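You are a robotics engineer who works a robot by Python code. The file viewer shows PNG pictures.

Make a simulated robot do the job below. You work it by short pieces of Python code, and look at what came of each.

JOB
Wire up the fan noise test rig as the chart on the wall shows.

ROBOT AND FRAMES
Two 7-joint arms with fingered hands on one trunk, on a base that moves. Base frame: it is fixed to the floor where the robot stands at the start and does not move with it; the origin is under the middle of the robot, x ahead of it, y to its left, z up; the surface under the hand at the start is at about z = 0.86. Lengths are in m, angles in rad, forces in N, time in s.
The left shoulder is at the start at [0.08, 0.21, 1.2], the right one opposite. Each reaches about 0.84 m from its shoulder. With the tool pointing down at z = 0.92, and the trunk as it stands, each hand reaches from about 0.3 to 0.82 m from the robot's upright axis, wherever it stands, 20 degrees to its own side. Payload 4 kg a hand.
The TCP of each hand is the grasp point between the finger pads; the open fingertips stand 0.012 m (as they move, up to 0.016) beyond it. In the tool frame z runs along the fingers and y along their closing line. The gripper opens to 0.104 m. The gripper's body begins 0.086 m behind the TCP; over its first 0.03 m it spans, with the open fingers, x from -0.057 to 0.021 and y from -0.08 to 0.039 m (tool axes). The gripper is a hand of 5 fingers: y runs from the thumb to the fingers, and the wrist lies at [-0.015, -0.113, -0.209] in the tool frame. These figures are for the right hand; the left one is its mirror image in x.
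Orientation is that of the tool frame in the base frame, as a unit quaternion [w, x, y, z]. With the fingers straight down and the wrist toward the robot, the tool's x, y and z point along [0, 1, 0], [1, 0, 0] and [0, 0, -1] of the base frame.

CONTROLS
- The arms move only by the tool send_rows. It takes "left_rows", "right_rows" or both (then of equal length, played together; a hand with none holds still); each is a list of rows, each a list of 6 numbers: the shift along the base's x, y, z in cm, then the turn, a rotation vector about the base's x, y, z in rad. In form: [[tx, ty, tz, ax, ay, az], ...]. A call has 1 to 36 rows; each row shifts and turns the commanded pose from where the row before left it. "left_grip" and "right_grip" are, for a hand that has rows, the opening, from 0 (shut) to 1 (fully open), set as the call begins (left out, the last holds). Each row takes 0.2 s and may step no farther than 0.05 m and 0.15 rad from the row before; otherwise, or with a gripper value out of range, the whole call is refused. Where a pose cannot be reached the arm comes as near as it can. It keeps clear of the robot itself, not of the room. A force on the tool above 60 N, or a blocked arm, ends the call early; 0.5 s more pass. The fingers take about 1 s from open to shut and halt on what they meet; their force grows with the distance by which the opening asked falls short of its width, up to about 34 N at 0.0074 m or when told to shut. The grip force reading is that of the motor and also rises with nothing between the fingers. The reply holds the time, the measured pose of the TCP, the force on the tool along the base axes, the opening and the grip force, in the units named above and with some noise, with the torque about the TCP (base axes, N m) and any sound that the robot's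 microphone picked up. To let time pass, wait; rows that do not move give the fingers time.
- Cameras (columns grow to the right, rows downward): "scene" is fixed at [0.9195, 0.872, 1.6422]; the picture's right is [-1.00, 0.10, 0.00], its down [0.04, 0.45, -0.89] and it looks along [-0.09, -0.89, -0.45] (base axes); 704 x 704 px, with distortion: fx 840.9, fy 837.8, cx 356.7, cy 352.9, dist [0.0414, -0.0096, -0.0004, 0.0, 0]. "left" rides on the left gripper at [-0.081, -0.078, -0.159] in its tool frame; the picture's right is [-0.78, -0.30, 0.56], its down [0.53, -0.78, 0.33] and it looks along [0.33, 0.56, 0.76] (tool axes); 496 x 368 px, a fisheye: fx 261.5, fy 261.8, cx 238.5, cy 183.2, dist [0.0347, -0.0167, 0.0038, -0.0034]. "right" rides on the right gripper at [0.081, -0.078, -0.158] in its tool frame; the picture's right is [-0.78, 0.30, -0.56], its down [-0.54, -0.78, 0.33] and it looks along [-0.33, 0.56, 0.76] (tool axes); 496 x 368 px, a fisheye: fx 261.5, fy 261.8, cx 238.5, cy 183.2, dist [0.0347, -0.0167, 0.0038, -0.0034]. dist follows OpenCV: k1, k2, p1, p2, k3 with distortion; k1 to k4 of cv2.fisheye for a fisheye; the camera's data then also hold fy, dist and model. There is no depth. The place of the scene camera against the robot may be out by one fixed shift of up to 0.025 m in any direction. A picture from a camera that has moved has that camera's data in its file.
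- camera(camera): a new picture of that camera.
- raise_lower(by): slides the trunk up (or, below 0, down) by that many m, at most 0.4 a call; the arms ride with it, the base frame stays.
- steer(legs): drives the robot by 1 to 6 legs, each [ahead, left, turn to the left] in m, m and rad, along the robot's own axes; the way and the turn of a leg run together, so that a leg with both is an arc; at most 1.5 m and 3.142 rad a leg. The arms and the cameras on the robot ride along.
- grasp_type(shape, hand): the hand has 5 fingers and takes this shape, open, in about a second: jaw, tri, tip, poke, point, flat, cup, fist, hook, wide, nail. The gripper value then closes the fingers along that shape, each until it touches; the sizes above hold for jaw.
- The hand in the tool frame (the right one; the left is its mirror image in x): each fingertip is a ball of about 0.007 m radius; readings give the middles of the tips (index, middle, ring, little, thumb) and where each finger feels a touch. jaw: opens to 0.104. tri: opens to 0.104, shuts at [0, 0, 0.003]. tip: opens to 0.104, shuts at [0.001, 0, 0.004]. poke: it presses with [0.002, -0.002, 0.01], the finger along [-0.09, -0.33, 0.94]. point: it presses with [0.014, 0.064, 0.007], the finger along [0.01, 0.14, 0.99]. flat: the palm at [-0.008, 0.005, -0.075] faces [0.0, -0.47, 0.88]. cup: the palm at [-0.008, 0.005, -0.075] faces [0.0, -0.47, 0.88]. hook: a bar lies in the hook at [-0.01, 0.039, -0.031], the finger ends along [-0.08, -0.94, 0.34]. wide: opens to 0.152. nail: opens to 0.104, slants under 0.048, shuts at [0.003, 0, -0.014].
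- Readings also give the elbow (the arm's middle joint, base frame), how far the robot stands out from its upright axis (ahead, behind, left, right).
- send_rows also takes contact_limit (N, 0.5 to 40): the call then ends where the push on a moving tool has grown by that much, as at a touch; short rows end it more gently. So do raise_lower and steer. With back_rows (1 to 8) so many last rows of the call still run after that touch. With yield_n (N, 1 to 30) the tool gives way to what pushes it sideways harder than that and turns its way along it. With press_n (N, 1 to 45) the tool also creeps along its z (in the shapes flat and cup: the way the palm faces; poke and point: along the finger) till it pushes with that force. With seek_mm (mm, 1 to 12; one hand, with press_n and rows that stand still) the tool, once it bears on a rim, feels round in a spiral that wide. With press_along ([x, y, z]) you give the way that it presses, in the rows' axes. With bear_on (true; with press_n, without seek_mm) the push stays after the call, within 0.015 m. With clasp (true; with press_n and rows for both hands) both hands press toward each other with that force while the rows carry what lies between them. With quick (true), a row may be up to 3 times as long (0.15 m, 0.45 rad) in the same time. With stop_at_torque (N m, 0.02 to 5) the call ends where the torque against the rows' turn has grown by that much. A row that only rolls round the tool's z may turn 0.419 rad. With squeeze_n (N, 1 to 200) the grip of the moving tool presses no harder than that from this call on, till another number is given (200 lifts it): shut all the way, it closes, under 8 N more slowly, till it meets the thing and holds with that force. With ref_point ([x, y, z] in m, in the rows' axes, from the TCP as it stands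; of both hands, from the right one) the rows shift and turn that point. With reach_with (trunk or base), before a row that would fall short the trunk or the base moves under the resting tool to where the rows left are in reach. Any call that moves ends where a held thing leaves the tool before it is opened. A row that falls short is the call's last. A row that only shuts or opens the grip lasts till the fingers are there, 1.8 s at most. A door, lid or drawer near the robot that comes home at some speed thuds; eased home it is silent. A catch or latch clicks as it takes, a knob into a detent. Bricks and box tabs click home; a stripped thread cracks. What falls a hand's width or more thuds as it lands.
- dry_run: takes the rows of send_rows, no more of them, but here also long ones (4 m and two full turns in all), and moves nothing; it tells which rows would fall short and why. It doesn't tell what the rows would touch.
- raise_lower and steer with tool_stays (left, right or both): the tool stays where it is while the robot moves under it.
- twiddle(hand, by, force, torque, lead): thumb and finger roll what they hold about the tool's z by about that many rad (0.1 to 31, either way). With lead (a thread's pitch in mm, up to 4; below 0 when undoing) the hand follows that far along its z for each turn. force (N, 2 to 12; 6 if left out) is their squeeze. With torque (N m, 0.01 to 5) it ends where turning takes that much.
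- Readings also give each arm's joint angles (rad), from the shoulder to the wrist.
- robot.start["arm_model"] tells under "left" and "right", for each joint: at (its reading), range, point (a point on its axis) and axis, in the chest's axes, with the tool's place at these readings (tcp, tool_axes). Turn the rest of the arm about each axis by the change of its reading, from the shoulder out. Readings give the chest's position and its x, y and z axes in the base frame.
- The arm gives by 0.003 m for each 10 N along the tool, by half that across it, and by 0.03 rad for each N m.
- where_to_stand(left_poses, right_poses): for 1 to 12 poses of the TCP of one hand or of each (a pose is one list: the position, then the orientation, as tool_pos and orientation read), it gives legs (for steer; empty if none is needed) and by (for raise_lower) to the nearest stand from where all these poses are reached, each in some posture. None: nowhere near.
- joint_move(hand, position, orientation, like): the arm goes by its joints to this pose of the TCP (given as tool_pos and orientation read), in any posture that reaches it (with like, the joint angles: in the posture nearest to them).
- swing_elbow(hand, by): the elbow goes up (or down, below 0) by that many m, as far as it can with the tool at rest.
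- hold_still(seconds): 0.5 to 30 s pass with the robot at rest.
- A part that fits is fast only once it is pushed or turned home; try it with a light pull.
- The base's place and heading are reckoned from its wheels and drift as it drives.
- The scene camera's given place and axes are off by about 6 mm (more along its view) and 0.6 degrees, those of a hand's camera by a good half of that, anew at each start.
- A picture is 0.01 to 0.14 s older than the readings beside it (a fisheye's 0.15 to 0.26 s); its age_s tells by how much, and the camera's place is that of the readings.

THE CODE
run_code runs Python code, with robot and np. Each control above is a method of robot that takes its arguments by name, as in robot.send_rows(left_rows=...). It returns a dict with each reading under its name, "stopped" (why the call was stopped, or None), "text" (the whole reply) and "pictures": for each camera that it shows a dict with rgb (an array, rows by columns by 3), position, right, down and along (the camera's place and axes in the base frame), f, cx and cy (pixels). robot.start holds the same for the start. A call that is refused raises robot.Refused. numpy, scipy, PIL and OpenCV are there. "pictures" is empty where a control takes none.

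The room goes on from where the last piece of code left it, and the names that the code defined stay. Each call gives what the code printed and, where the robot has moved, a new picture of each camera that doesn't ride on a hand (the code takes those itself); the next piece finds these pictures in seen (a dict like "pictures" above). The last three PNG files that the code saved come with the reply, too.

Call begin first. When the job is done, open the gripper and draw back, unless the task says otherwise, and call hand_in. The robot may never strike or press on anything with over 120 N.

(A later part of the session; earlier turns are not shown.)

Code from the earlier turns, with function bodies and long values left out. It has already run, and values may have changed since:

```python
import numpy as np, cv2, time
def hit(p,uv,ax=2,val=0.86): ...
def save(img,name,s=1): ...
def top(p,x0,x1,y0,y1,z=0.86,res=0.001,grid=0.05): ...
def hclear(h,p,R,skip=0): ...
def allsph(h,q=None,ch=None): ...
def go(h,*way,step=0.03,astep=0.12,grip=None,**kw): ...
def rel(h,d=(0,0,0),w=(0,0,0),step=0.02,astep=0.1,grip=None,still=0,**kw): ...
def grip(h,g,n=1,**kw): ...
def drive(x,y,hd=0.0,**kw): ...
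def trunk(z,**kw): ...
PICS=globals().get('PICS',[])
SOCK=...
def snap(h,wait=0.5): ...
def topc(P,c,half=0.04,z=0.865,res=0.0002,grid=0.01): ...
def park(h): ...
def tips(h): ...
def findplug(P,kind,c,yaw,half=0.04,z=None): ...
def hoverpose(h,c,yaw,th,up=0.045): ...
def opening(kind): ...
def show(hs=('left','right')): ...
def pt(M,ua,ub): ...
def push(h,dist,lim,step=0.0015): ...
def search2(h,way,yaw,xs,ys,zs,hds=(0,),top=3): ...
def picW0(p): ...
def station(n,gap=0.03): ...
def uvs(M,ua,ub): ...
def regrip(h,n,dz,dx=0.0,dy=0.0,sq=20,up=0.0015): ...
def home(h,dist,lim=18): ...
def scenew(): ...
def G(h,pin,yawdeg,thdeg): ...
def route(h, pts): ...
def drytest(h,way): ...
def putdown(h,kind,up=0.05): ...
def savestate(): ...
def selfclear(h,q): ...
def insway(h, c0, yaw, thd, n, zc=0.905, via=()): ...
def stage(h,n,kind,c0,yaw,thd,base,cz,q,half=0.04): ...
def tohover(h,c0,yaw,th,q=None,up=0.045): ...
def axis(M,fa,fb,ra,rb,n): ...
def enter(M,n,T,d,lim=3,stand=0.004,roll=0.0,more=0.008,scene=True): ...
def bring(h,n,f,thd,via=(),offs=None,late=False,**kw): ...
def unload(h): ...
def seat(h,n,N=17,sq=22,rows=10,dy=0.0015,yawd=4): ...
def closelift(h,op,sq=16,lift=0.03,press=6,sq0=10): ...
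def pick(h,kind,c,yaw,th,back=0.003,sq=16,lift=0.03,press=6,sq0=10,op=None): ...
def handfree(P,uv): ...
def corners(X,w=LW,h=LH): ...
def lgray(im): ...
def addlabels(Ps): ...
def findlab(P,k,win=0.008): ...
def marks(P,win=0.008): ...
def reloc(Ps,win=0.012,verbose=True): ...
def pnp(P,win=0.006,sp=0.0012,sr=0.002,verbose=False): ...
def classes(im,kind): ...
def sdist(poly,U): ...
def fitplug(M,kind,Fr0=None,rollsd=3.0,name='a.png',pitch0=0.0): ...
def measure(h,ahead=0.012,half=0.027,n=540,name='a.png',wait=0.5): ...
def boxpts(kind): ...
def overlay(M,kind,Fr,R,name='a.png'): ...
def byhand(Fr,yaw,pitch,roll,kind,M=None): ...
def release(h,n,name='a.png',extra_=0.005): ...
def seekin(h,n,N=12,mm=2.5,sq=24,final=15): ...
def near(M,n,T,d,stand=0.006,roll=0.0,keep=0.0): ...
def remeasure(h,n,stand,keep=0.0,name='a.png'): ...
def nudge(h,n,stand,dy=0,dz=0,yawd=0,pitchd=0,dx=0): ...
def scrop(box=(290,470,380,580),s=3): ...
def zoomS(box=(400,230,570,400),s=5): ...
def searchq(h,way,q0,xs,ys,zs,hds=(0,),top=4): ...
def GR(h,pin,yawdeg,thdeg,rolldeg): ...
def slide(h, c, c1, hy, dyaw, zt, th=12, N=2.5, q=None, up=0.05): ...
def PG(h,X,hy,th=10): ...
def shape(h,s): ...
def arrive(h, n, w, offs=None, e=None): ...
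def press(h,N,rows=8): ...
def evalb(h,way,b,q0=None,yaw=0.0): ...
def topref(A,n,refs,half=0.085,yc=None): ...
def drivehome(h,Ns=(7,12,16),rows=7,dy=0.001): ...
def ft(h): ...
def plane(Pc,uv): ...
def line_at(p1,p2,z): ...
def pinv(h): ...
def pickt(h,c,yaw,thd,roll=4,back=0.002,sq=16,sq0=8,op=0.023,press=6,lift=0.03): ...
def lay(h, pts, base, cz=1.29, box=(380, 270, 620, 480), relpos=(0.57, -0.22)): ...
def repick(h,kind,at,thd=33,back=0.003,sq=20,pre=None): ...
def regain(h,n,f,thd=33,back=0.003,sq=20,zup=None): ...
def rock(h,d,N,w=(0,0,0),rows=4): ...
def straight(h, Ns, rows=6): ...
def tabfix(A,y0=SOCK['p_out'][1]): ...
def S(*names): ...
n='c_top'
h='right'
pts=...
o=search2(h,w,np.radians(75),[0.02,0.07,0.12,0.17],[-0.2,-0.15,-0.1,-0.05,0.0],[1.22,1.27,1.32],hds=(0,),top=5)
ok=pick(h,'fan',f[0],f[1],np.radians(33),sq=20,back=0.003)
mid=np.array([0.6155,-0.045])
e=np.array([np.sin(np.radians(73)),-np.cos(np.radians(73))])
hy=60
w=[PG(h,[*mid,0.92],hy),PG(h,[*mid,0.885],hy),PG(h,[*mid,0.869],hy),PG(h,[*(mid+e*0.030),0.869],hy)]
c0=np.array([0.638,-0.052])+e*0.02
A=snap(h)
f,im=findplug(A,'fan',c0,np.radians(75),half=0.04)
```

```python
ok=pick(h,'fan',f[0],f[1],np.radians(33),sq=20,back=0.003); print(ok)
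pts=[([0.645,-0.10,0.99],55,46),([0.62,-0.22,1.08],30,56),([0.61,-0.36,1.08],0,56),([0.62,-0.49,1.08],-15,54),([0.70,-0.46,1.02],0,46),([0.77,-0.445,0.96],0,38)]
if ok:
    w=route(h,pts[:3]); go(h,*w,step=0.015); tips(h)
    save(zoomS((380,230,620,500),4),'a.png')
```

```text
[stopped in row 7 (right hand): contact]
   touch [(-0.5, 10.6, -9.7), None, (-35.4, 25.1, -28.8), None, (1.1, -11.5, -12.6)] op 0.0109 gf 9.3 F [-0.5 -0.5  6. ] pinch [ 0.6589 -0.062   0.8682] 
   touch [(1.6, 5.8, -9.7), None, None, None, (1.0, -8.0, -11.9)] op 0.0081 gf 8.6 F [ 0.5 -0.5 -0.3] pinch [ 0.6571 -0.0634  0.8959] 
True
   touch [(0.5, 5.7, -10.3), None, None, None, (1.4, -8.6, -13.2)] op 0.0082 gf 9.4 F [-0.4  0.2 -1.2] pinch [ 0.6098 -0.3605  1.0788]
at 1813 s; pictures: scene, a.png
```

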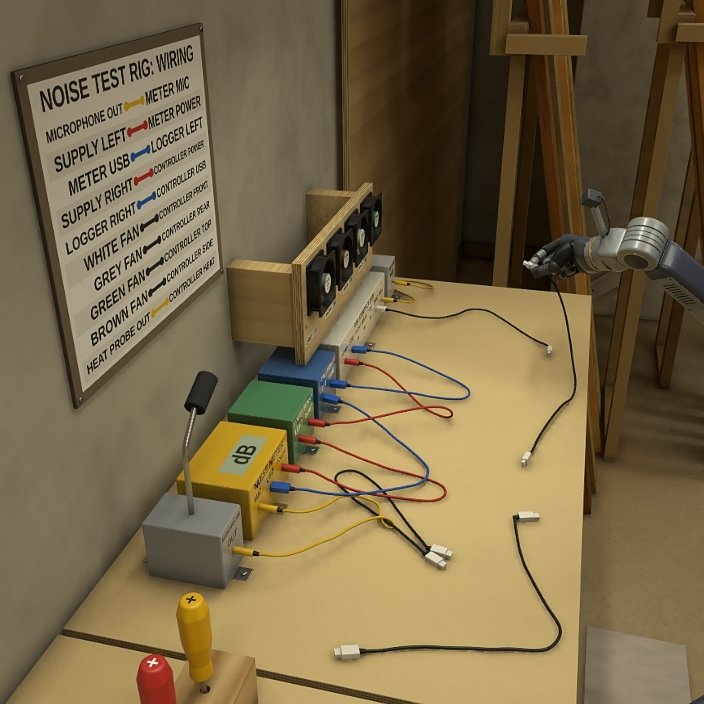

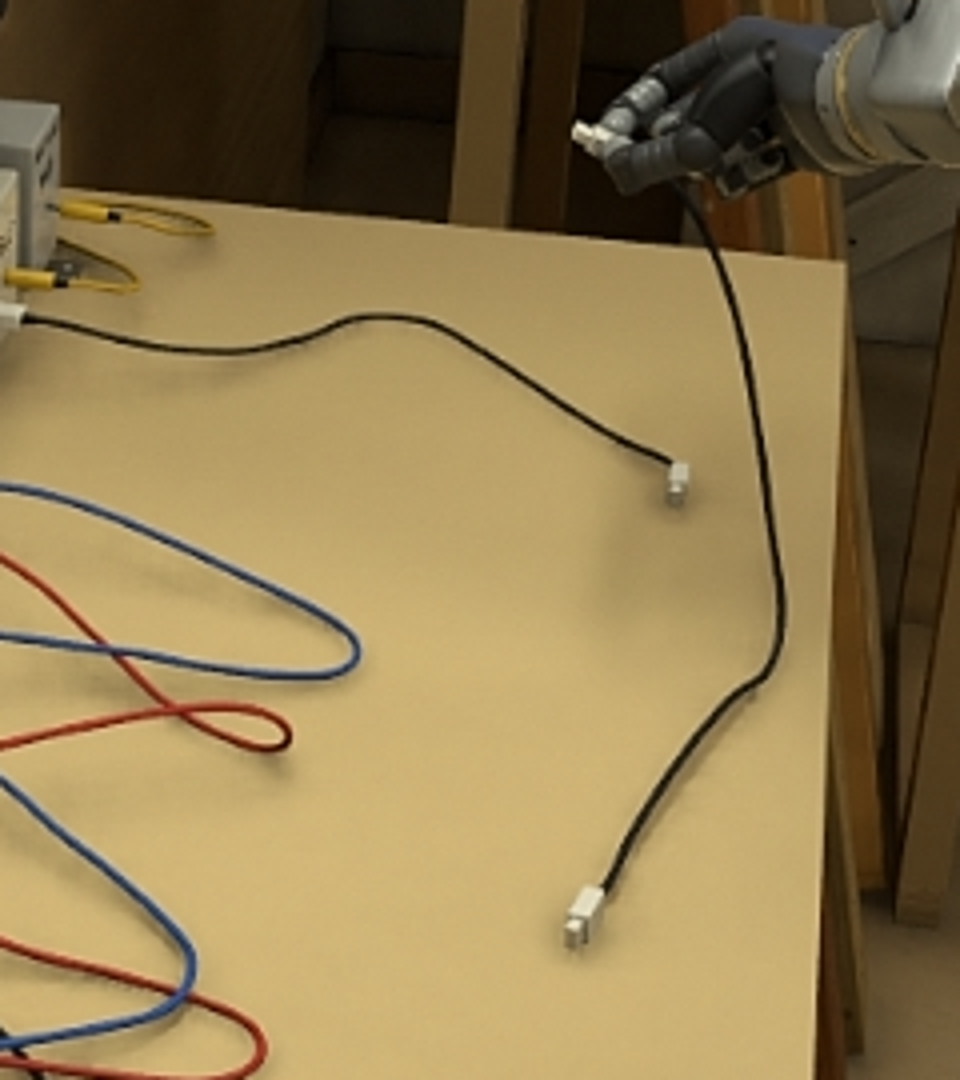

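```python
pts2=[([0.61,-0.36,1.08],0,56),([0.66,-0.49,1.06],-20,52),([0.72,-0.49,1.01],-20,45),([0.77,-0.455,0.96],-5,38)]
w=route(h,pts2)[1:]
print(drytest(h,w))
go(h,*w,step=0.015); tips(h)
save(zoomS((380,230,620,500),4),'a.png')
```

```text
True
   touch [(1.1, 5.2, -9.8), None, None, None, (0.1, -8.8, -11.3)] op 0.0082 gf 9.5 F [-0.1 -0.4  0.5] pinch [ 0.771  -0.4553  0.9607]
at 1818 s; pictures: scene, a.png
```

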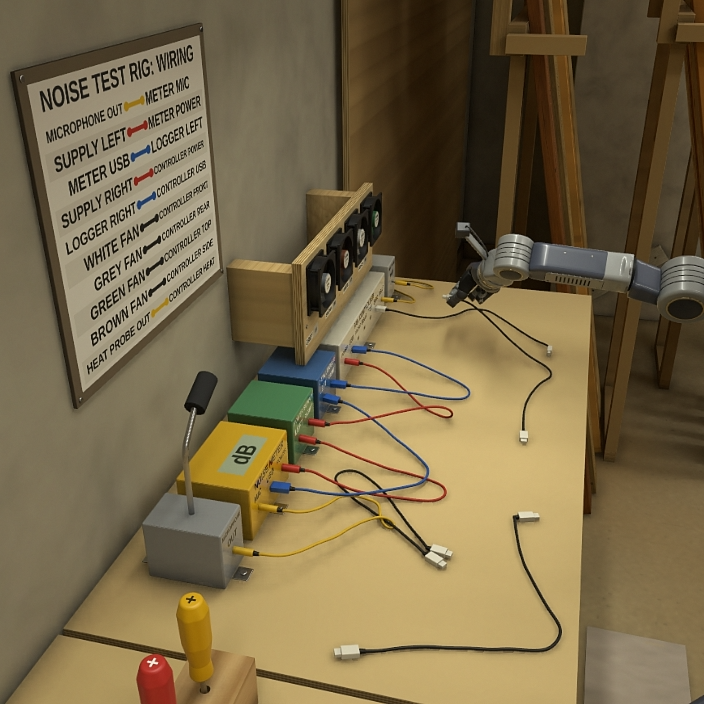

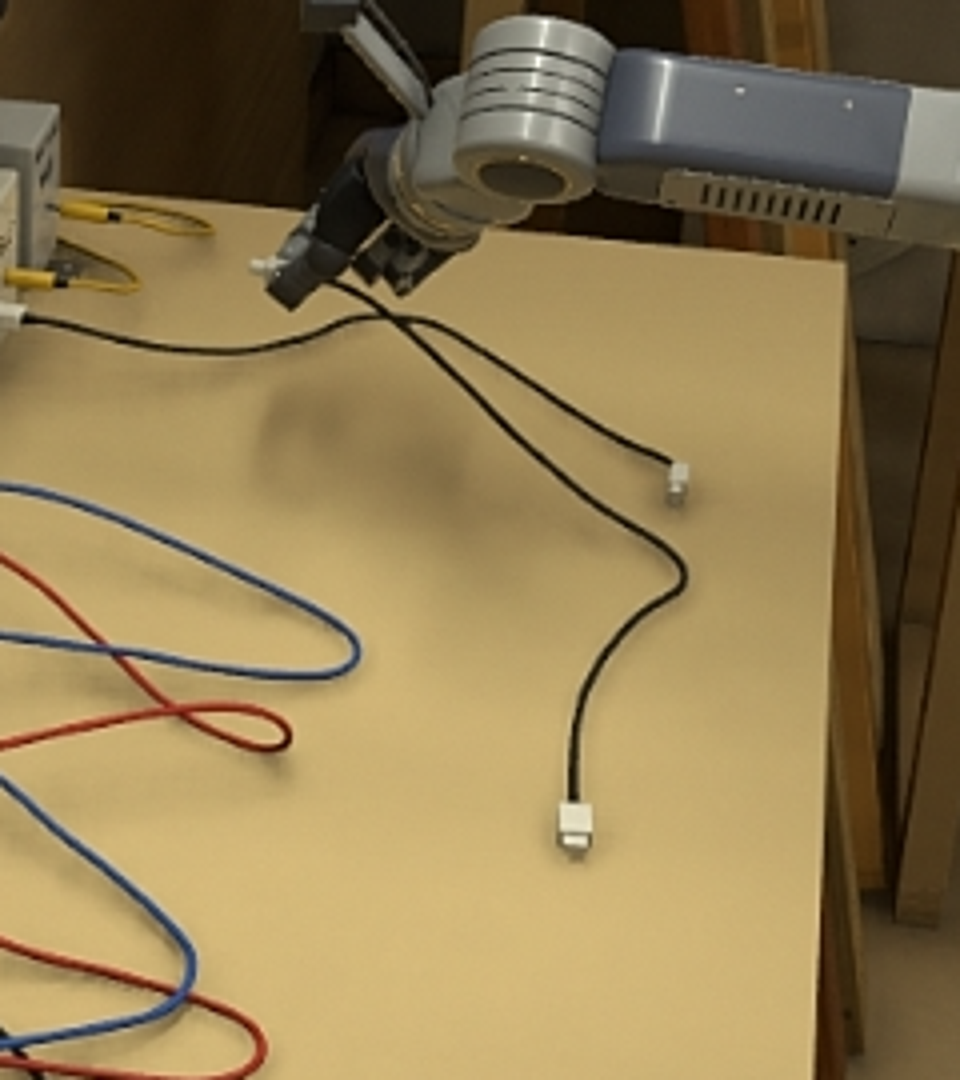

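```python
drive(0.255,SOCK[n][1]+0.35,tool_stays='right'); trunk(1.25,tool_stays='right'); show(); tips(h)
st=station(n)
M=arrive(h,n,[G(h,st-[0.04,0,-0.005],0,33),G(h,st,0,33)])
```

```text
t 1824.3 base [ 0.2479 -0.0863 -0.0077] cz 1.2498
  left [0.5794 0.4495 1.0433] z [ 0.33 -0.02 -0.94] F [ 0.6  0.1 -0.5] op 0.0214 q [ 1.55  0.46 -0.5   2.1   0.44 -1.62  0.29]
  right [ 0.7718 -0.4528  0.9504] z [ 0.62 -0.06 -0.78] F [-0.2  0.4 -0.3] op 0.0082 q [ 0.72  0.32 -0.72  1.75 -0.51 -1.47  1.84]
   touch [(0.9, 5.5, -10.7), None, None, None, (-0.3, -8.0, -12.2)] op 0.0082 gf 9.2 F [-0.2  0.4 -0.3] pinch [ 0.7654 -0.4501  0.9636] 
   touch [(0.8, 5.9, -9.8), None, None, None, (0.3, -7.6, -12.2)] op 0.0082 gf 8.1 F [ 0.1 -0.  -0.2] pinch [ 0.8503 -0.4401  0.9048] 
reloc n=14 [ 3.3 -2.6  0.3 -1.1] med px 0.14
  obs 10 5.0 [ 0.7184 -0.2646  1.0077] [-0.01 -0.95  0.3 ] [-0.19  0.6  -0.32  1.12  1.38 -1.34  2.07] (-0.09, 0.34, 0.11) (417, 90) socks 1
   touch [(1.4, 5.9, -10.3), None, None, None, (-0.3, -7.9, -11.8)] op 0.0082 gf 9.0 F [ 0.4 -0.1  0.2] pinch [ 0.8889 -0.4385  0.9041] 
   marks seen 10 10 c [ 0.9009 -0.4385  0.9011]
at 1834 s; pictures: scene, a.png
```

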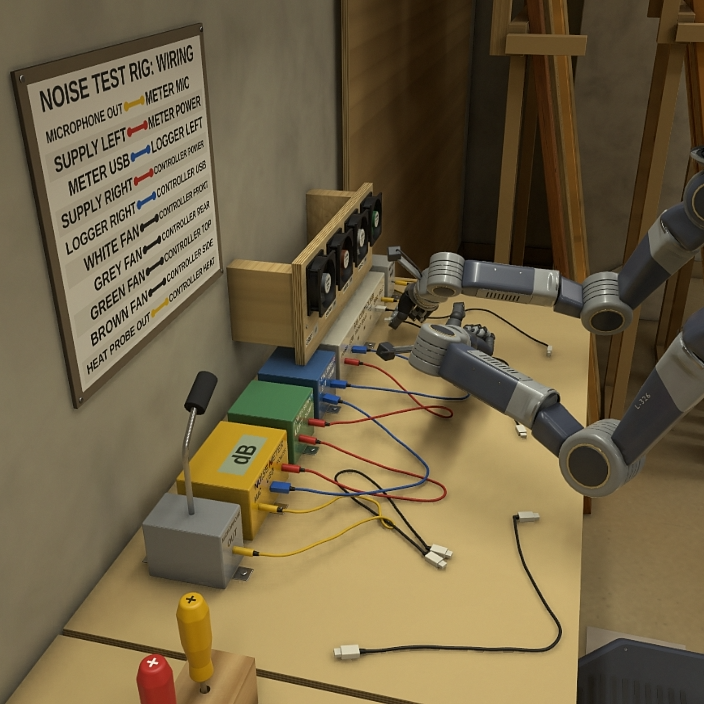

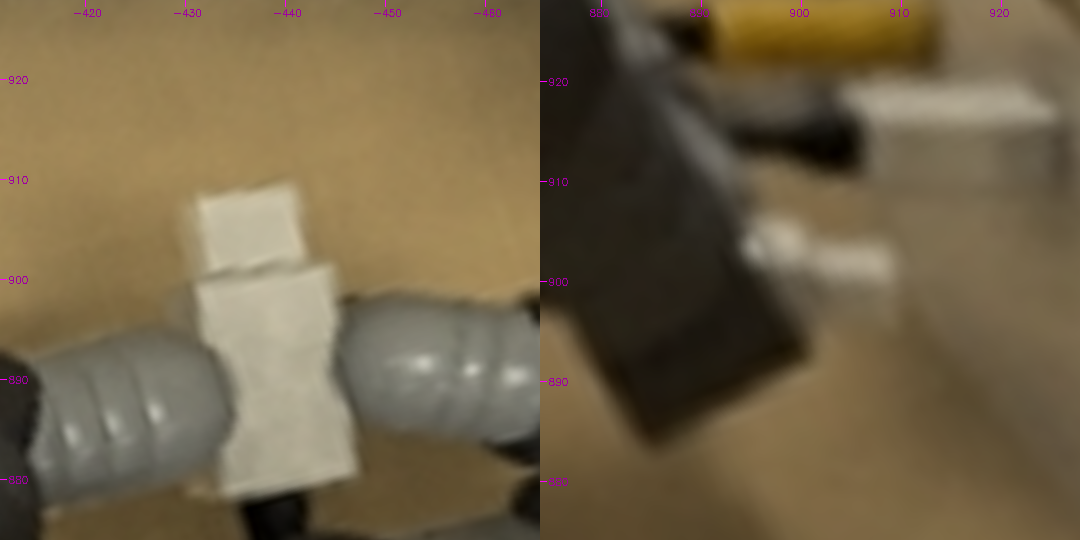

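```python
Fr=pt(M,(247,277),(803,280)); T,d,roll=byhand(Fr,7.5,0,0,'fan',M)
```

```text
pt [ 0.9    -0.4364  0.9007] [array([0.4, 0. ]), array([ 0.2, -0.1])]
at 1834 s; pictures: b.png
```

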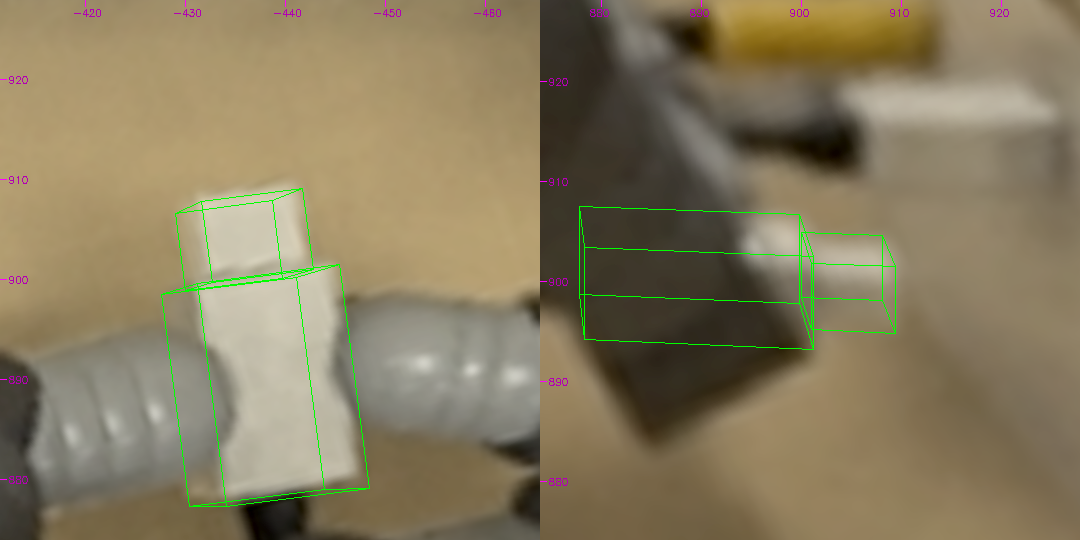

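```python
T,d,roll=byhand(Fr+[0.0002,0.0003,-0.0003],7.5,0,0,'fan'); M2=near(M,n,T,d,stand=0.005)
```

```text
pitch 0.0 yaw 7.5 new tilt 32.7 clear -0.001
   observer aside 0.02 gap 0.053
   arrival error [0.8 0.3 0.7]
   touch [(1.2, 6.3, -9.8), None, None, None, (-0.1, -8.2, -12.0)] op 0.0082 gf 9.4 F [-0.1  0.1 -0.2] pinch [ 0.9158 -0.4392  0.9047] 
   marks 4 12
at 1837 s; pictures: scene, a.png
```

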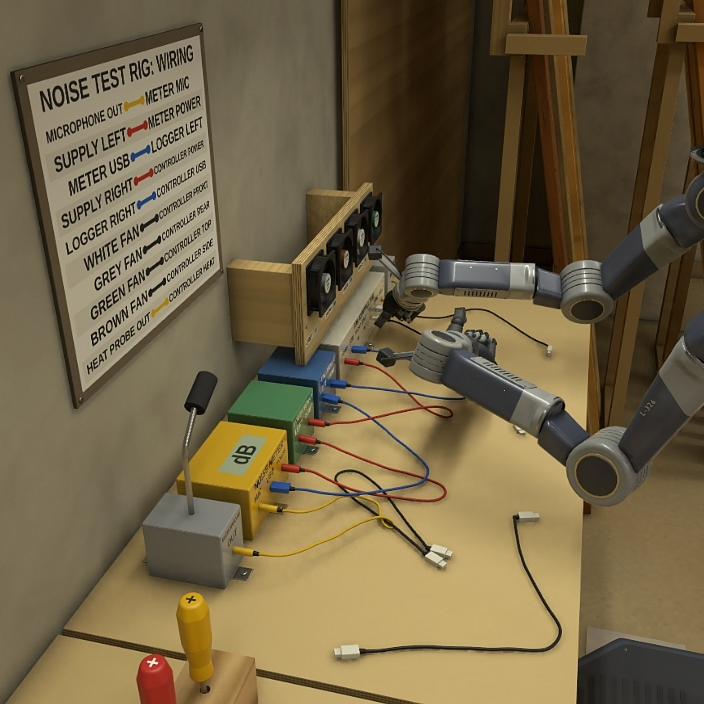

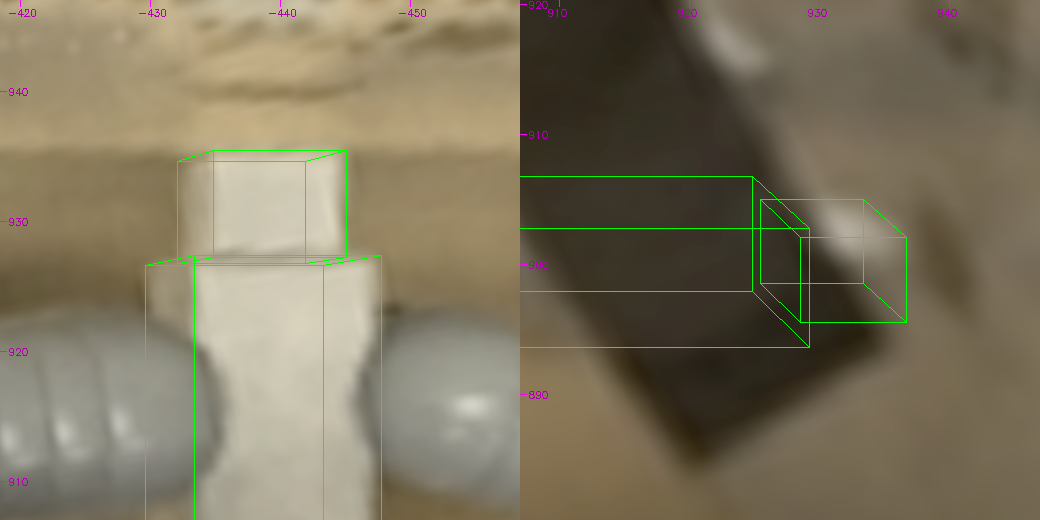

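```python
m,r=push(h,0.011,2.5,step=0.0008); M2=remeasure(h,n,0.005-m)
```

```text
[stopped in row 9 (right hand): contact]
   moved [ 5.7 -0.3 -0.4]
   touch [(1.1, 5.5, -8.6), None, None, None, (-2.1, -8.2, -11.4)] op 0.0074 gf 12.0 F [ 0.7 -0.4  1.3] pinch [ 0.9215 -0.4395  0.9043] 
   touch [(0.1, 5.4, -9.9), None, None, None, (-1.2, -7.6, -12.1)] op 0.008 gf 8.8 F [0.2 0.1 0.3] pinch [ 0.921  -0.4394  0.9041] 
   marks 4 10
at 1840 s; pictures: scene, a.png
```

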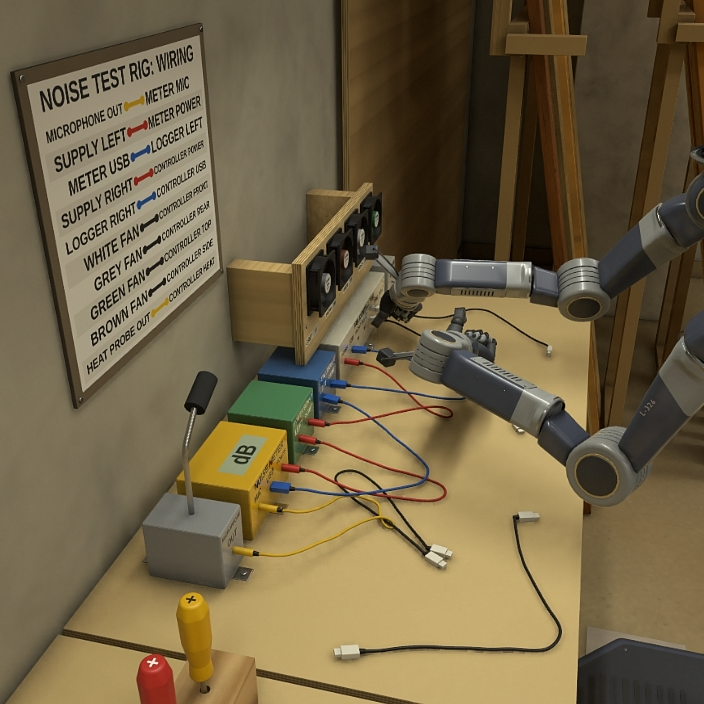

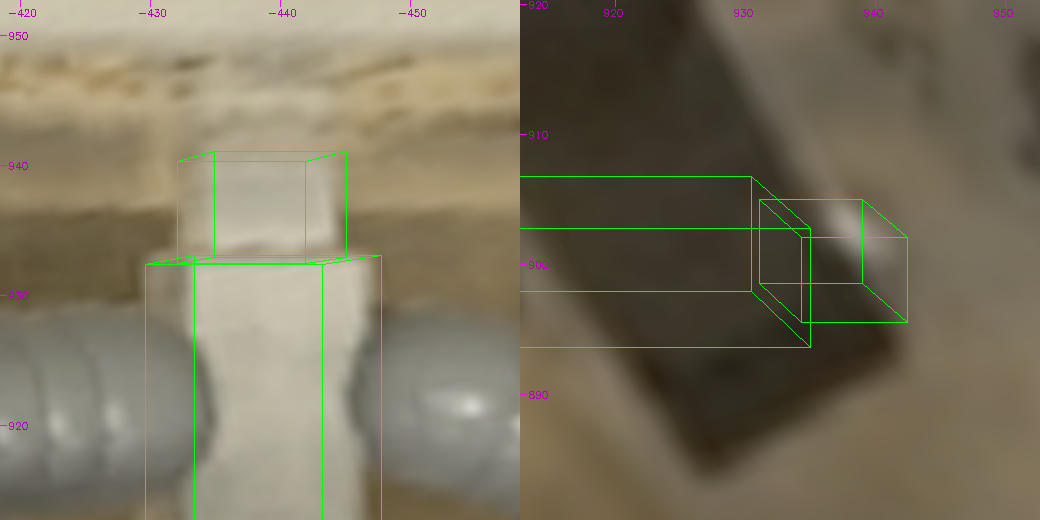

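```python
rel(h,[0,-0.0004,0]); grip(h,0.0,squeeze_n=24); ok=straight(h,(6,11,15,18)); print(ok); M2=remeasure(h,n,-0.008)
```

```text
N 6 moved [3.4 1.2 1.3]
   touch [(0.7, 5.3, -9.6), None, None, None, (-2.5, -7.9, -9.4)] op 0.0069 gf 24.1 F [-3.3  0.2  0.7] pinch [ 0.9244 -0.4383  0.9053] 
   N 11 moved [ 1.6 -1.  -2. ]
   touch [(0.0, 5.2, -8.0), None, None, None, (-0.9, -8.1, -9.5)] op 0.0071 gf 24.6 F [-8.4  1.1  1. ] pinch [ 0.9259 -0.4393  0.9033] 
   rock [0.0, 0.0005, 0.0] moved [ 0.1 -0.1  0. ]
   touch [(-0.4, 6.1, -8.1), None, None, None, (0.1, -8.4, -10.0)] op 0.0071 gf 24.1 F [-10.7   1.5   0.7] pinch [ 0.9261 -0.4393  0.9033] 
   N 15 moved [ 1.3 -0.5  1. ]
   touch [(-0.5, 6.6, -8.2), None, None, None, (-1.0, -8.3, -10.0)] op 0.0074 gf 24.2 F [-13.    1.    1.1] pinch [ 0.9274 -0.4398  0.9043] 
   [heard: snap]
   N 18 moved [ 5.8 -0.2 -1.6]
   touch [(0.2, 5.6, -8.1), None, None, None, (-2.3, -8.7, -10.6)] op 0.0084 gf 24.3 F [-13.    1.4   1.4] pinch [ 0.9332 -0.44    0.9027] HEARD snap
True
   touch [(-0.6, 6.1, -9.2), None, None, None, (-2.0, -8.6, -11.2)] op 0.0085 gf 24.1 F [-17.3   1.9   2.5] pinch [ 0.9332 -0.4399  0.9027] 
   marks 3 9
at 1848 s; pictures: scene, a.png
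```

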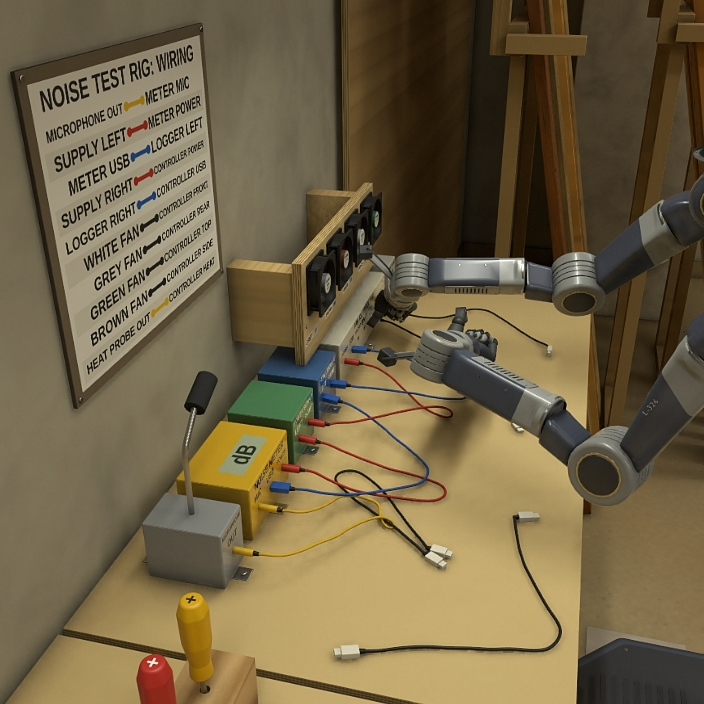

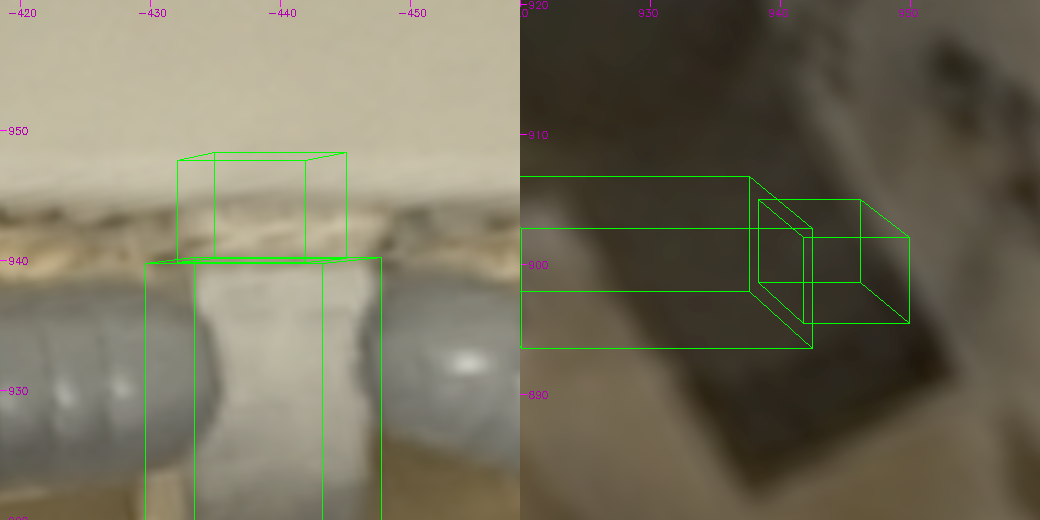

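```python
release(h,n,extra_=0.006,name='b.png'); rel('left',[-0.06,0.03,0.08]); park('left'); go(h,G(h,[0.74,-0.45,1.08],0,33),step=0.04)
save(top(scenew(),0.45,1.0,-0.85,0.5,res=0.0012),'a.png')
```

```text
at 1861 s; pictures: scene, b.png, a.png
```

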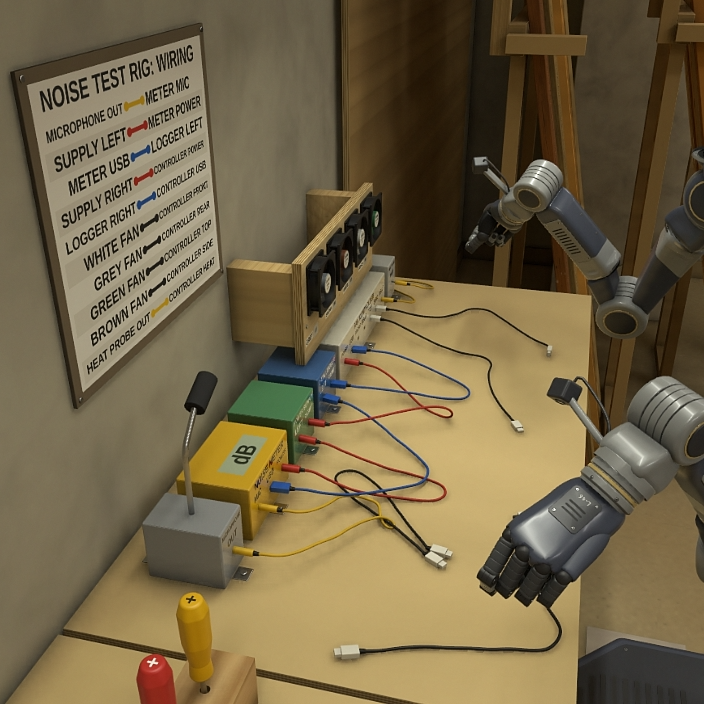

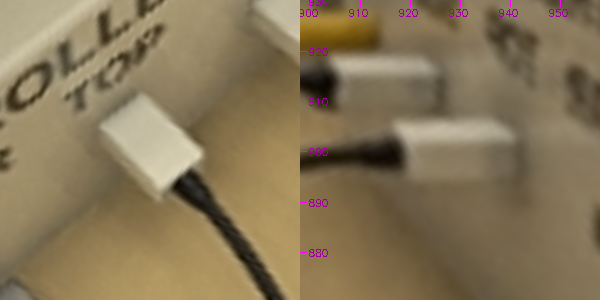

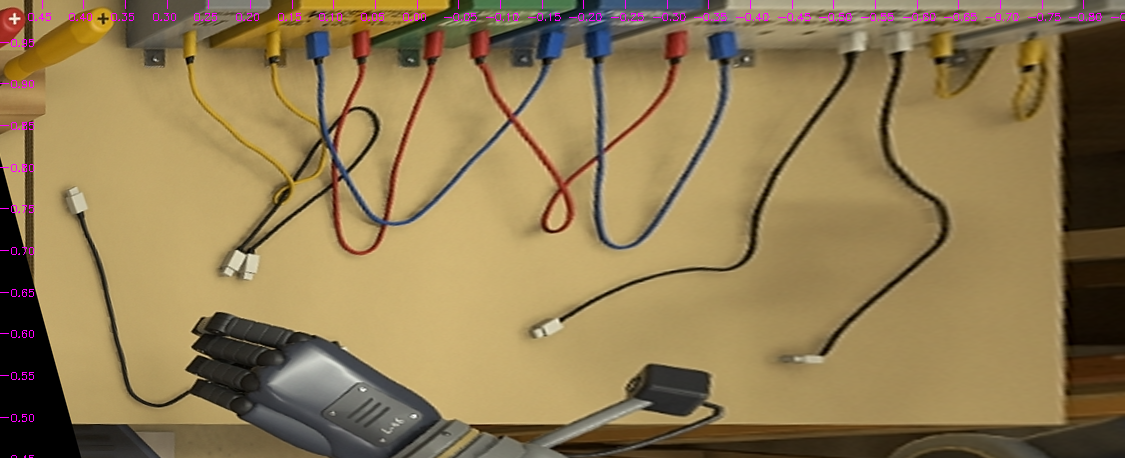

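```python
drive(0.05,-0.12)
c0=np.array([0.57,-0.45]); yw=np.radians(90)
hp,hR=hoverpose(h,c0,yw,np.radians(25))
o=search2(h,[(hp,hR),PG(h,[0.59,-0.45,0.873],60),PG(h,[0.55,-0.45,0.873],60)],yw,[0.05],[-0.12,-0.2,-0.3],[1.25],top=3)
```

```text
  plan right 0.41 (0.05, -0.12, 1.25, 0.0) [ 1.41  0.87 -1.36  1.36  1.35 -1.01 -0.13] [ 1.4   0.68 -1.51  1.72  0.35 -1.15  0.85] m 0.46 q2 0.68 c 0.170
  plan right 0.34 (0.05, -0.2, 1.25, 0.0) [ 1.38  0.78 -1.44  1.55  1.13 -0.97  0.13] [ 1.23  0.56 -1.5   1.79  0.15 -1.28  1.  ] m 0.49 q2 0.56 c 0.170
  plan right 0.30 (0.05, -0.3, 1.25, 0.0) [ 1.24  0.68 -1.49  1.69  0.82 -0.96  0.46] [ 0.84  0.5  -1.4   1.77 -0.03 -1.43  1.22] m 0.58 q2 0.50 c 0.158
at 1864 s; pictures: scene
```

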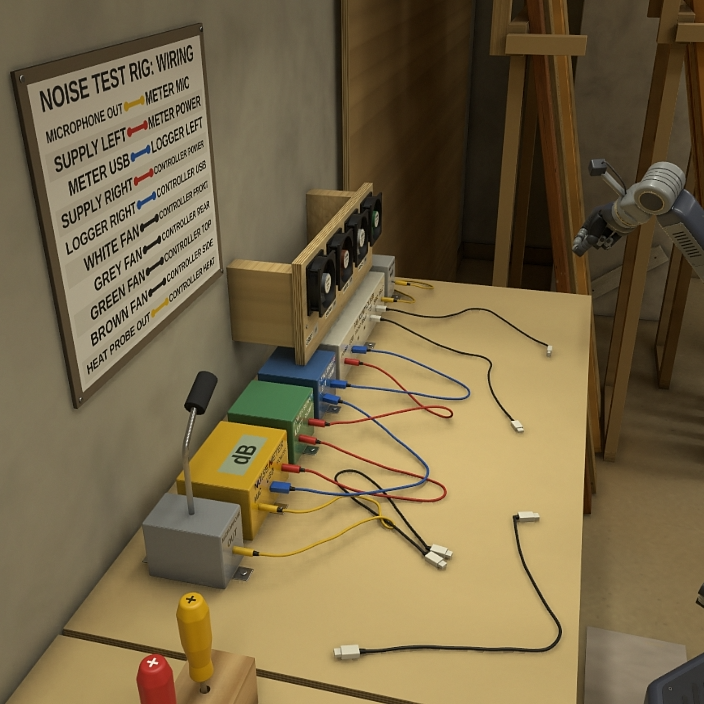

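```python
tohover(h,c0,yw,np.radians(25),o[0][2]); A=snap(h); reloc([A],win=0.02); save(topc(A,c0,0.05,z=0.874),'a.png'); save(A['rgb'],'b.png')
```

```text
reloc n=4 [-5.5  0.9 -0.7  0.2] med px 0.24
at 1870 s; pictures: scene, a.png, b.png
```

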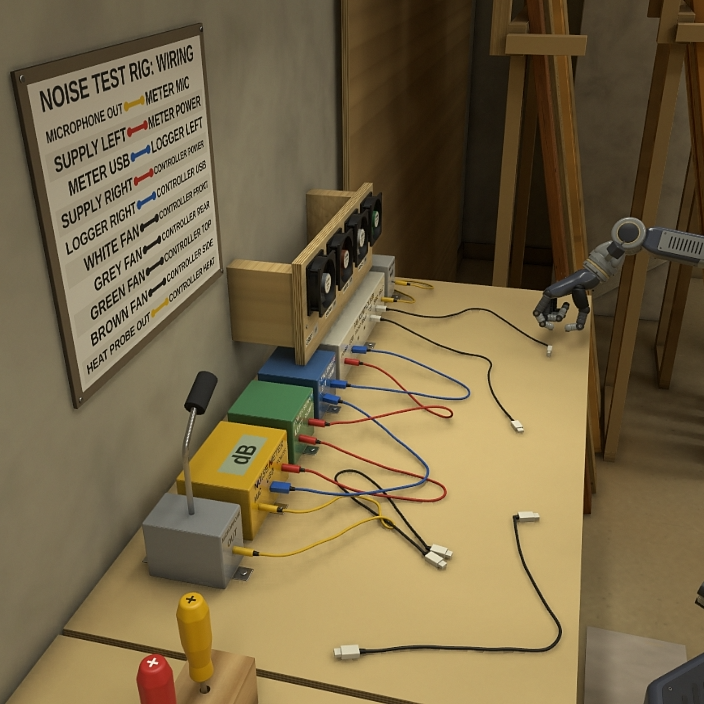

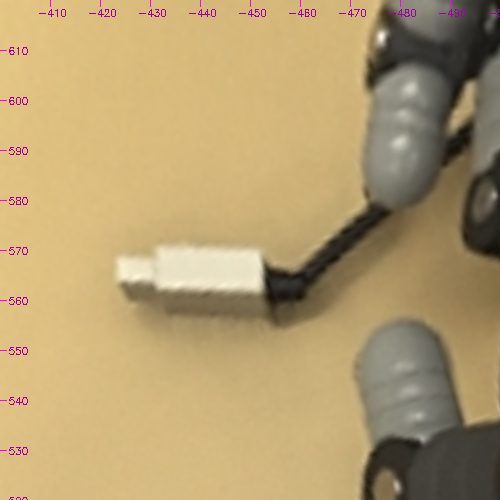

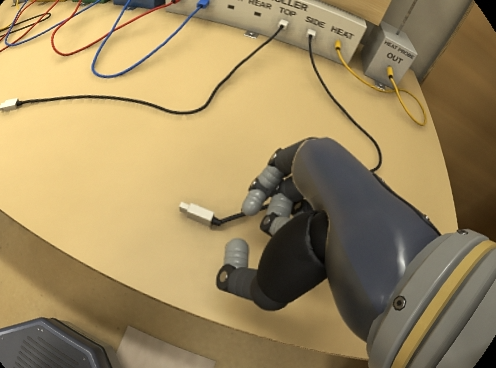

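```python
rel(h,[0,0,0.03]); shape(h,'poke')
w=[PG(h,[0.587,-0.442,0.92],60),PG(h,[0.587,-0.442,0.885],60),PG(h,[0.587,-0.442,0.8745],60),PG(h,[0.567,-0.442,0.8745],60)]
print(drytest(h,w))
go(h,*w[:2],step=0.02); r=go(h,w[2],step=0.004,contact_limit=2.5)
r=go(h,w[3],step=0.003,contact_limit=3); tips(h)
rel(h,[0.004,0,0.05],step=0.015); shape(h,'nail'); grip(h,opening('fan'))
c0=np.array([0.558,-0.442])
go(h,hoverpose(h,c0,np.radians(90),np.radians(25))); A=snap(h); f,im=findplug(A,'fan',c0,np.radians(90),half=0.04); save(im,'a.png'); FB=f
```

```text
True
   touch None op 0.0 gf 0.0 F [-0.2 -0.2  0. ] pinch [ 0.5637 -0.4428  0.8932] 
   plug fan [ 0.5597 -0.4399] yaw 90.0 len 30.2 wid 14.6
at 1883 s; pictures: scene, a.png
```

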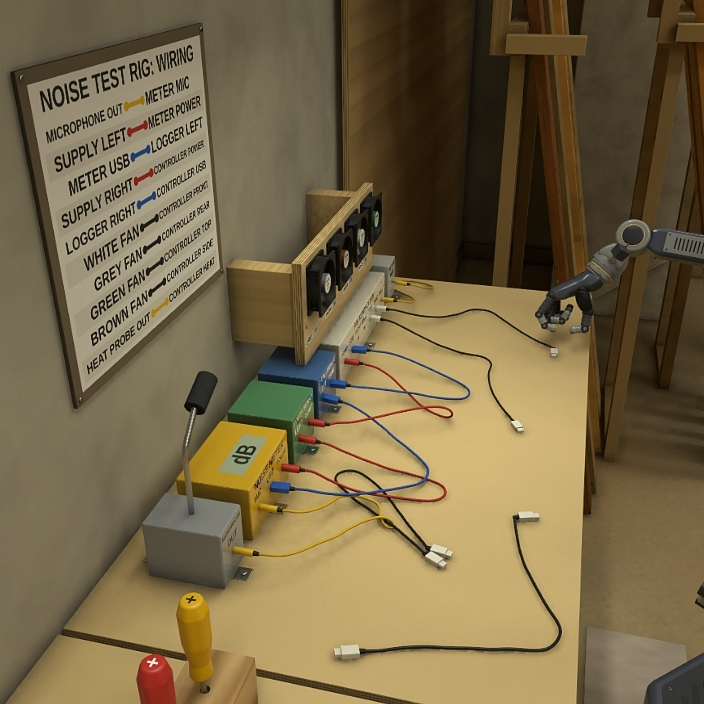

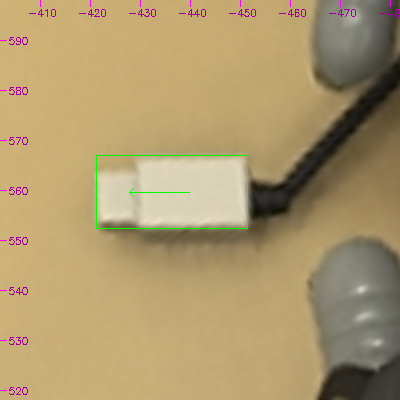

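```python
go(h,G(h,[0.58,-0.42,1.08],30,40),step=0.04)
n='c_rear'
ptsA=[([0.757,0.403,0.868],18,33),([0.757,0.403,0.897],18,33),([0.72,0.385,1.0],15,45),([0.66,0.35,1.15],10,55),([0.62,0.28,1.30],5,62),([0.61,0.2,1.44],0,66)]
oA=search2(h,route(h,ptsA),np.radians(18),[0.05,0.1,0.15],[0.45,0.55,0.65],[1.25,1.30,1.35],top=4)
for y0 in (70,55):
  ptsB=[([0.575,-0.18,1.44],y0,66),([0.575,-0.18,1.395],y0,68),([0.575,-0.24,1.34],y0,64),([0.58,-0.33,1.25],y0-5,58),([0.61,-0.40,1.17],40,52),([0.68,-0.42,1.10],15,46),([0.76,-0.40,1.0],0,38)]
  oB=search2(h,route(h,ptsB[::-1]),0.0,[0.0,0.05,0.1,0.15],[-0.15,-0.05,0.05,0.15],[1.25,1.30,1.35,1.4],top=4)
```

```text
plan right 0.29 (0.05, 0.65, 1.35, 0.0) [ 0.1   0.83 -0.8   0.37 -0.33 -0.73  2.27] [ 0.57  1.15 -0.18  1.73 -0.13 -1.67  1.52] m 0.33 q2 0.48 c 0.140
  plan right 0.28 (0.05, 0.65, 1.3, 0.0) [ 0.2   0.79 -0.79  0.65 -0.27 -0.9   2.11] [ 0.53  1.32 -0.13  1.63 -0.14 -1.73  1.47] m 0.28 q2 0.58 c 0.140
  plan right 0.22 (0.05, 0.65, 1.25, 0.0) [ 0.26  0.8  -0.79  0.83 -0.22 -1.04  2.  ] [ 0.5   1.48 -0.1   1.5  -0.16 -1.77  1.43] m 0.22 q2 0.68 c 0.129
  plan right 0.20 (0.05, 0.55, 1.3, 0.0) [-0.06  0.86 -0.77  0.52 -0.29 -0.99  2.28] [ 0.08  1.3   0.03  1.72 -0.6  -1.79  1.35] m 0.20 q2 0.61 c 0.140
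  plan right 0.45 (0.0, -0.15, 1.25, 0.0) [ 0.02  1.12 -0.54  0.58 -0.35 -1.29  2.16] [ 0.25  1.57 -0.45  1.48  0.84 -1.51  1.55] m 0.47 q2 0.78 c 0.183
  plan right 0.45 (0.0, -0.05, 1.25, 0.0) [ 0.21  1.11 -0.53  0.61 -0.29 -1.17  2.02] [ 0.55  1.57 -0.45  1.47  1.12 -1.45  1.42] m 0.50 q2 0.82 c 0.198
  plan right 0.45 (0.05, 0.15, 1.3, 0.0) [ 0.57  1.07 -0.54  0.5  -0.15 -0.81  1.75] [ 1.04  1.41 -0.41  1.41  1.54 -1.48  1.  ] m 0.46 q2 0.88 c 0.218
  plan right 0.44 (0.0, 0.05, 1.25, 0.0) [ 0.36  1.17 -0.54  0.47 -0.21 -0.99  1.89] [ 0.76  1.57 -0.42  1.35  1.33 -1.44  1.2 ] m 0.44 q2 0.92 c 0.215
  plan right 0.45 (0.05, 0.05, 1.25, 0.0) [ 0.48  0.97 -0.54  0.87 -0.22 -1.15  1.81] [ 0.87  1.58 -0.45  1.68  1.17 -1.53  1.6 ] m 0.46 q2 0.82 c 0.187
  plan right 0.45 (0.05, 0.15, 1.25, 0.0) [ 0.59  1.1  -0.52  0.61 -0.11 -0.93  1.67] [ 1.02  1.54 -0.38  1.5   1.3  -1.51  1.31] m 0.48 q2 0.96 c 0.206
  plan right 0.45 (0.05, 0.15, 1.3, 0.0) [ 0.57  1.07 -0.54  0.5  -0.15 -0.81  1.75] [ 1.04  1.38 -0.4   1.62  1.26 -1.48  1.29] m 0.46 q2 0.88 c 0.218
  plan right 0.45 (0.1, 0.15, 1.3, 0.0) [ 0.71  0.88 -0.55  0.86 -0.14 -0.94  1.67] [ 1.16  1.37 -0.38  1.75  1.37 -1.53  1.35] m 0.46 q2 0.77 c 0.209
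at 1885 s; pictures: scene
```

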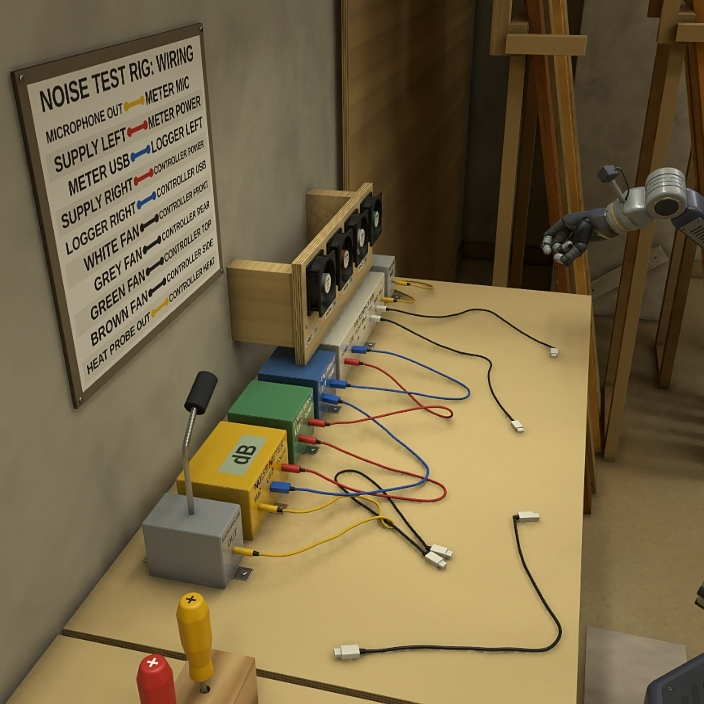

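```python
drive(0.05,0.25); trunk(1.30)
B=snap('left'); save(B['rgb'],'a.png',2); show()
print([ (i,P['hand'],P['position'].round(2)) for i,P in enumerate(PICS) if P['position'][1]>0.75][:20])
```

```text
t 1890.1 base [ 0.0542  0.2476 -0.0056] cz 1.2977
  left [0.3819 0.784  1.089 ] z [ 0.33 -0.03 -0.94] F [-0.   0.1  0.4] op 0.0214 q [ 1.63  0.46 -0.53  2.08  0.5  -1.6   0.28]
  right [ 0.5907 -0.0499  1.1156] z [ 0.56  0.33 -0.76] F [-0.1  0.1  0.1] op 0.026 q [ 1.09  0.76 -1.09  2.03  0.27 -1.51  1.58]
[]
at 1890 s; pictures: scene, a.png
```

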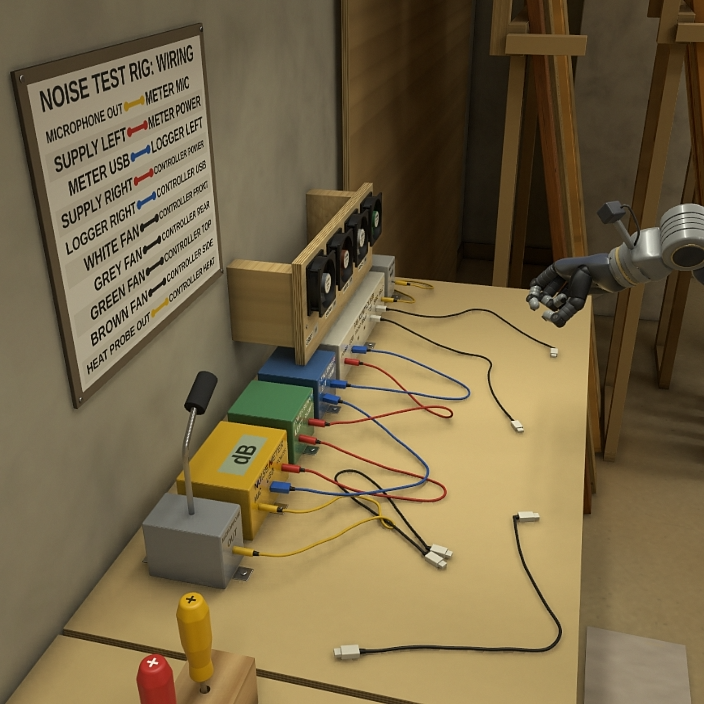

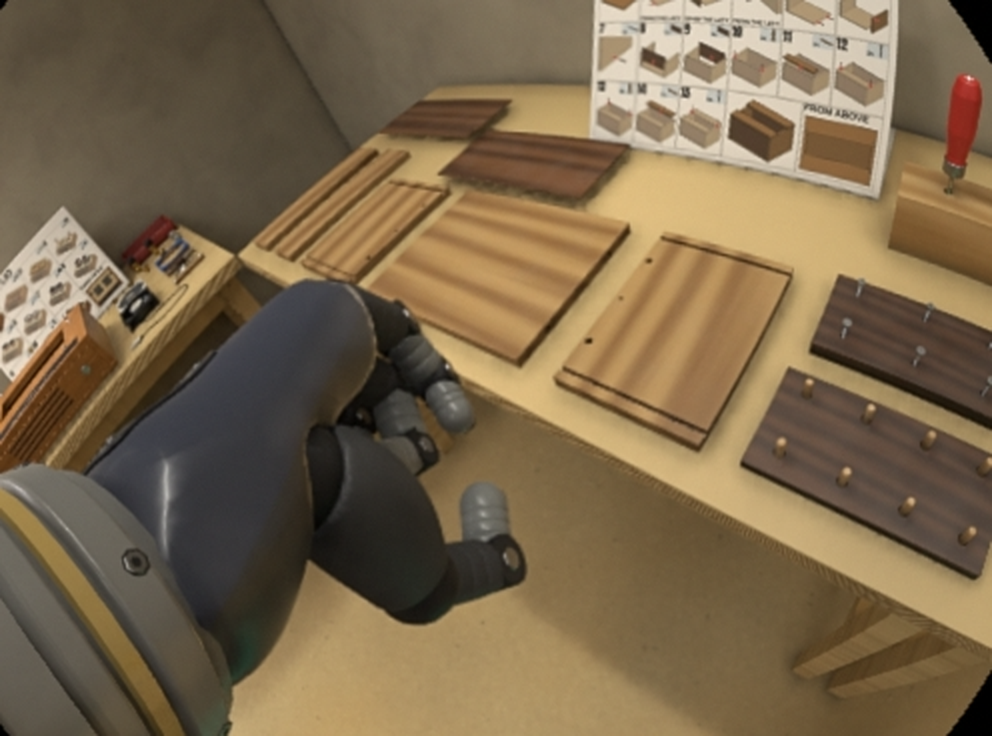

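```python
print(hit(B,[[119,129],[40,215],[121,128],[250,200],[490,320]],2,0.86))
S_=allsph('left'); print((S_[0][:,1]+S_[1]).max())
```

```text
[[0.4904 1.6586 0.86  ]
 [0.0339 1.6618 0.86  ]
 [0.498  1.6515 0.86  ]
 [0.4901 0.9652 0.86  ]
 [0.4955 0.5013 0.86  ]]
0.8455851491449968
at 1890 s; pictures: none, as the robot has not moved
```

```python
c0=np.array([0.757,0.403]); yw=np.radians(15)
print([round(hclear(h,*x,skip=7),3) for x in route(h,ptsA)], hclear(h,*hoverpose(h,c0,yw,np.radians(33)),skip=7))
drive(0.07,0.66); 
tohover(h,c0,yw,np.radians(33),oA[1][2]); show()
A=snap(h); reloc([A],win=0.025); f,im=findplug(A,'fan',c0,yw,half=0.04); save(im,'a.png'); save(A['rgb'],'b.png')
```

```text
[np.float64(0.034), np.float64(0.063), np.float64(0.149), np.float64(0.283), np.float64(0.422), np.float64(0.531)] 0.0710935022139605
t 1897.1 base [ 0.0663  0.6551 -0.0036] cz 1.297
  left [0.3957 1.1893 1.0889] z [ 0.33 -0.03 -0.94] F [-0.3 -0.2  0.2] op 0.0214 q [ 1.63  0.46 -0.53  2.08  0.5  -1.6   0.28]
  right [0.7312 0.4072 0.8907] z [ 0.52  0.14 -0.84] F [-0.5 -0.2 -0.1] op 0.0259 q [ 0.29  0.6  -0.7   1.09 -0.38 -1.15  1.99]
reloc n=6 [-5.2  9.9 -0.2  0.5] med px 0.12
   plug fan [0.7539 0.4126] yaw 22.5 len 31.2 wid 15.1
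at 1898 s; pictures: scene, a.png, b.png
```

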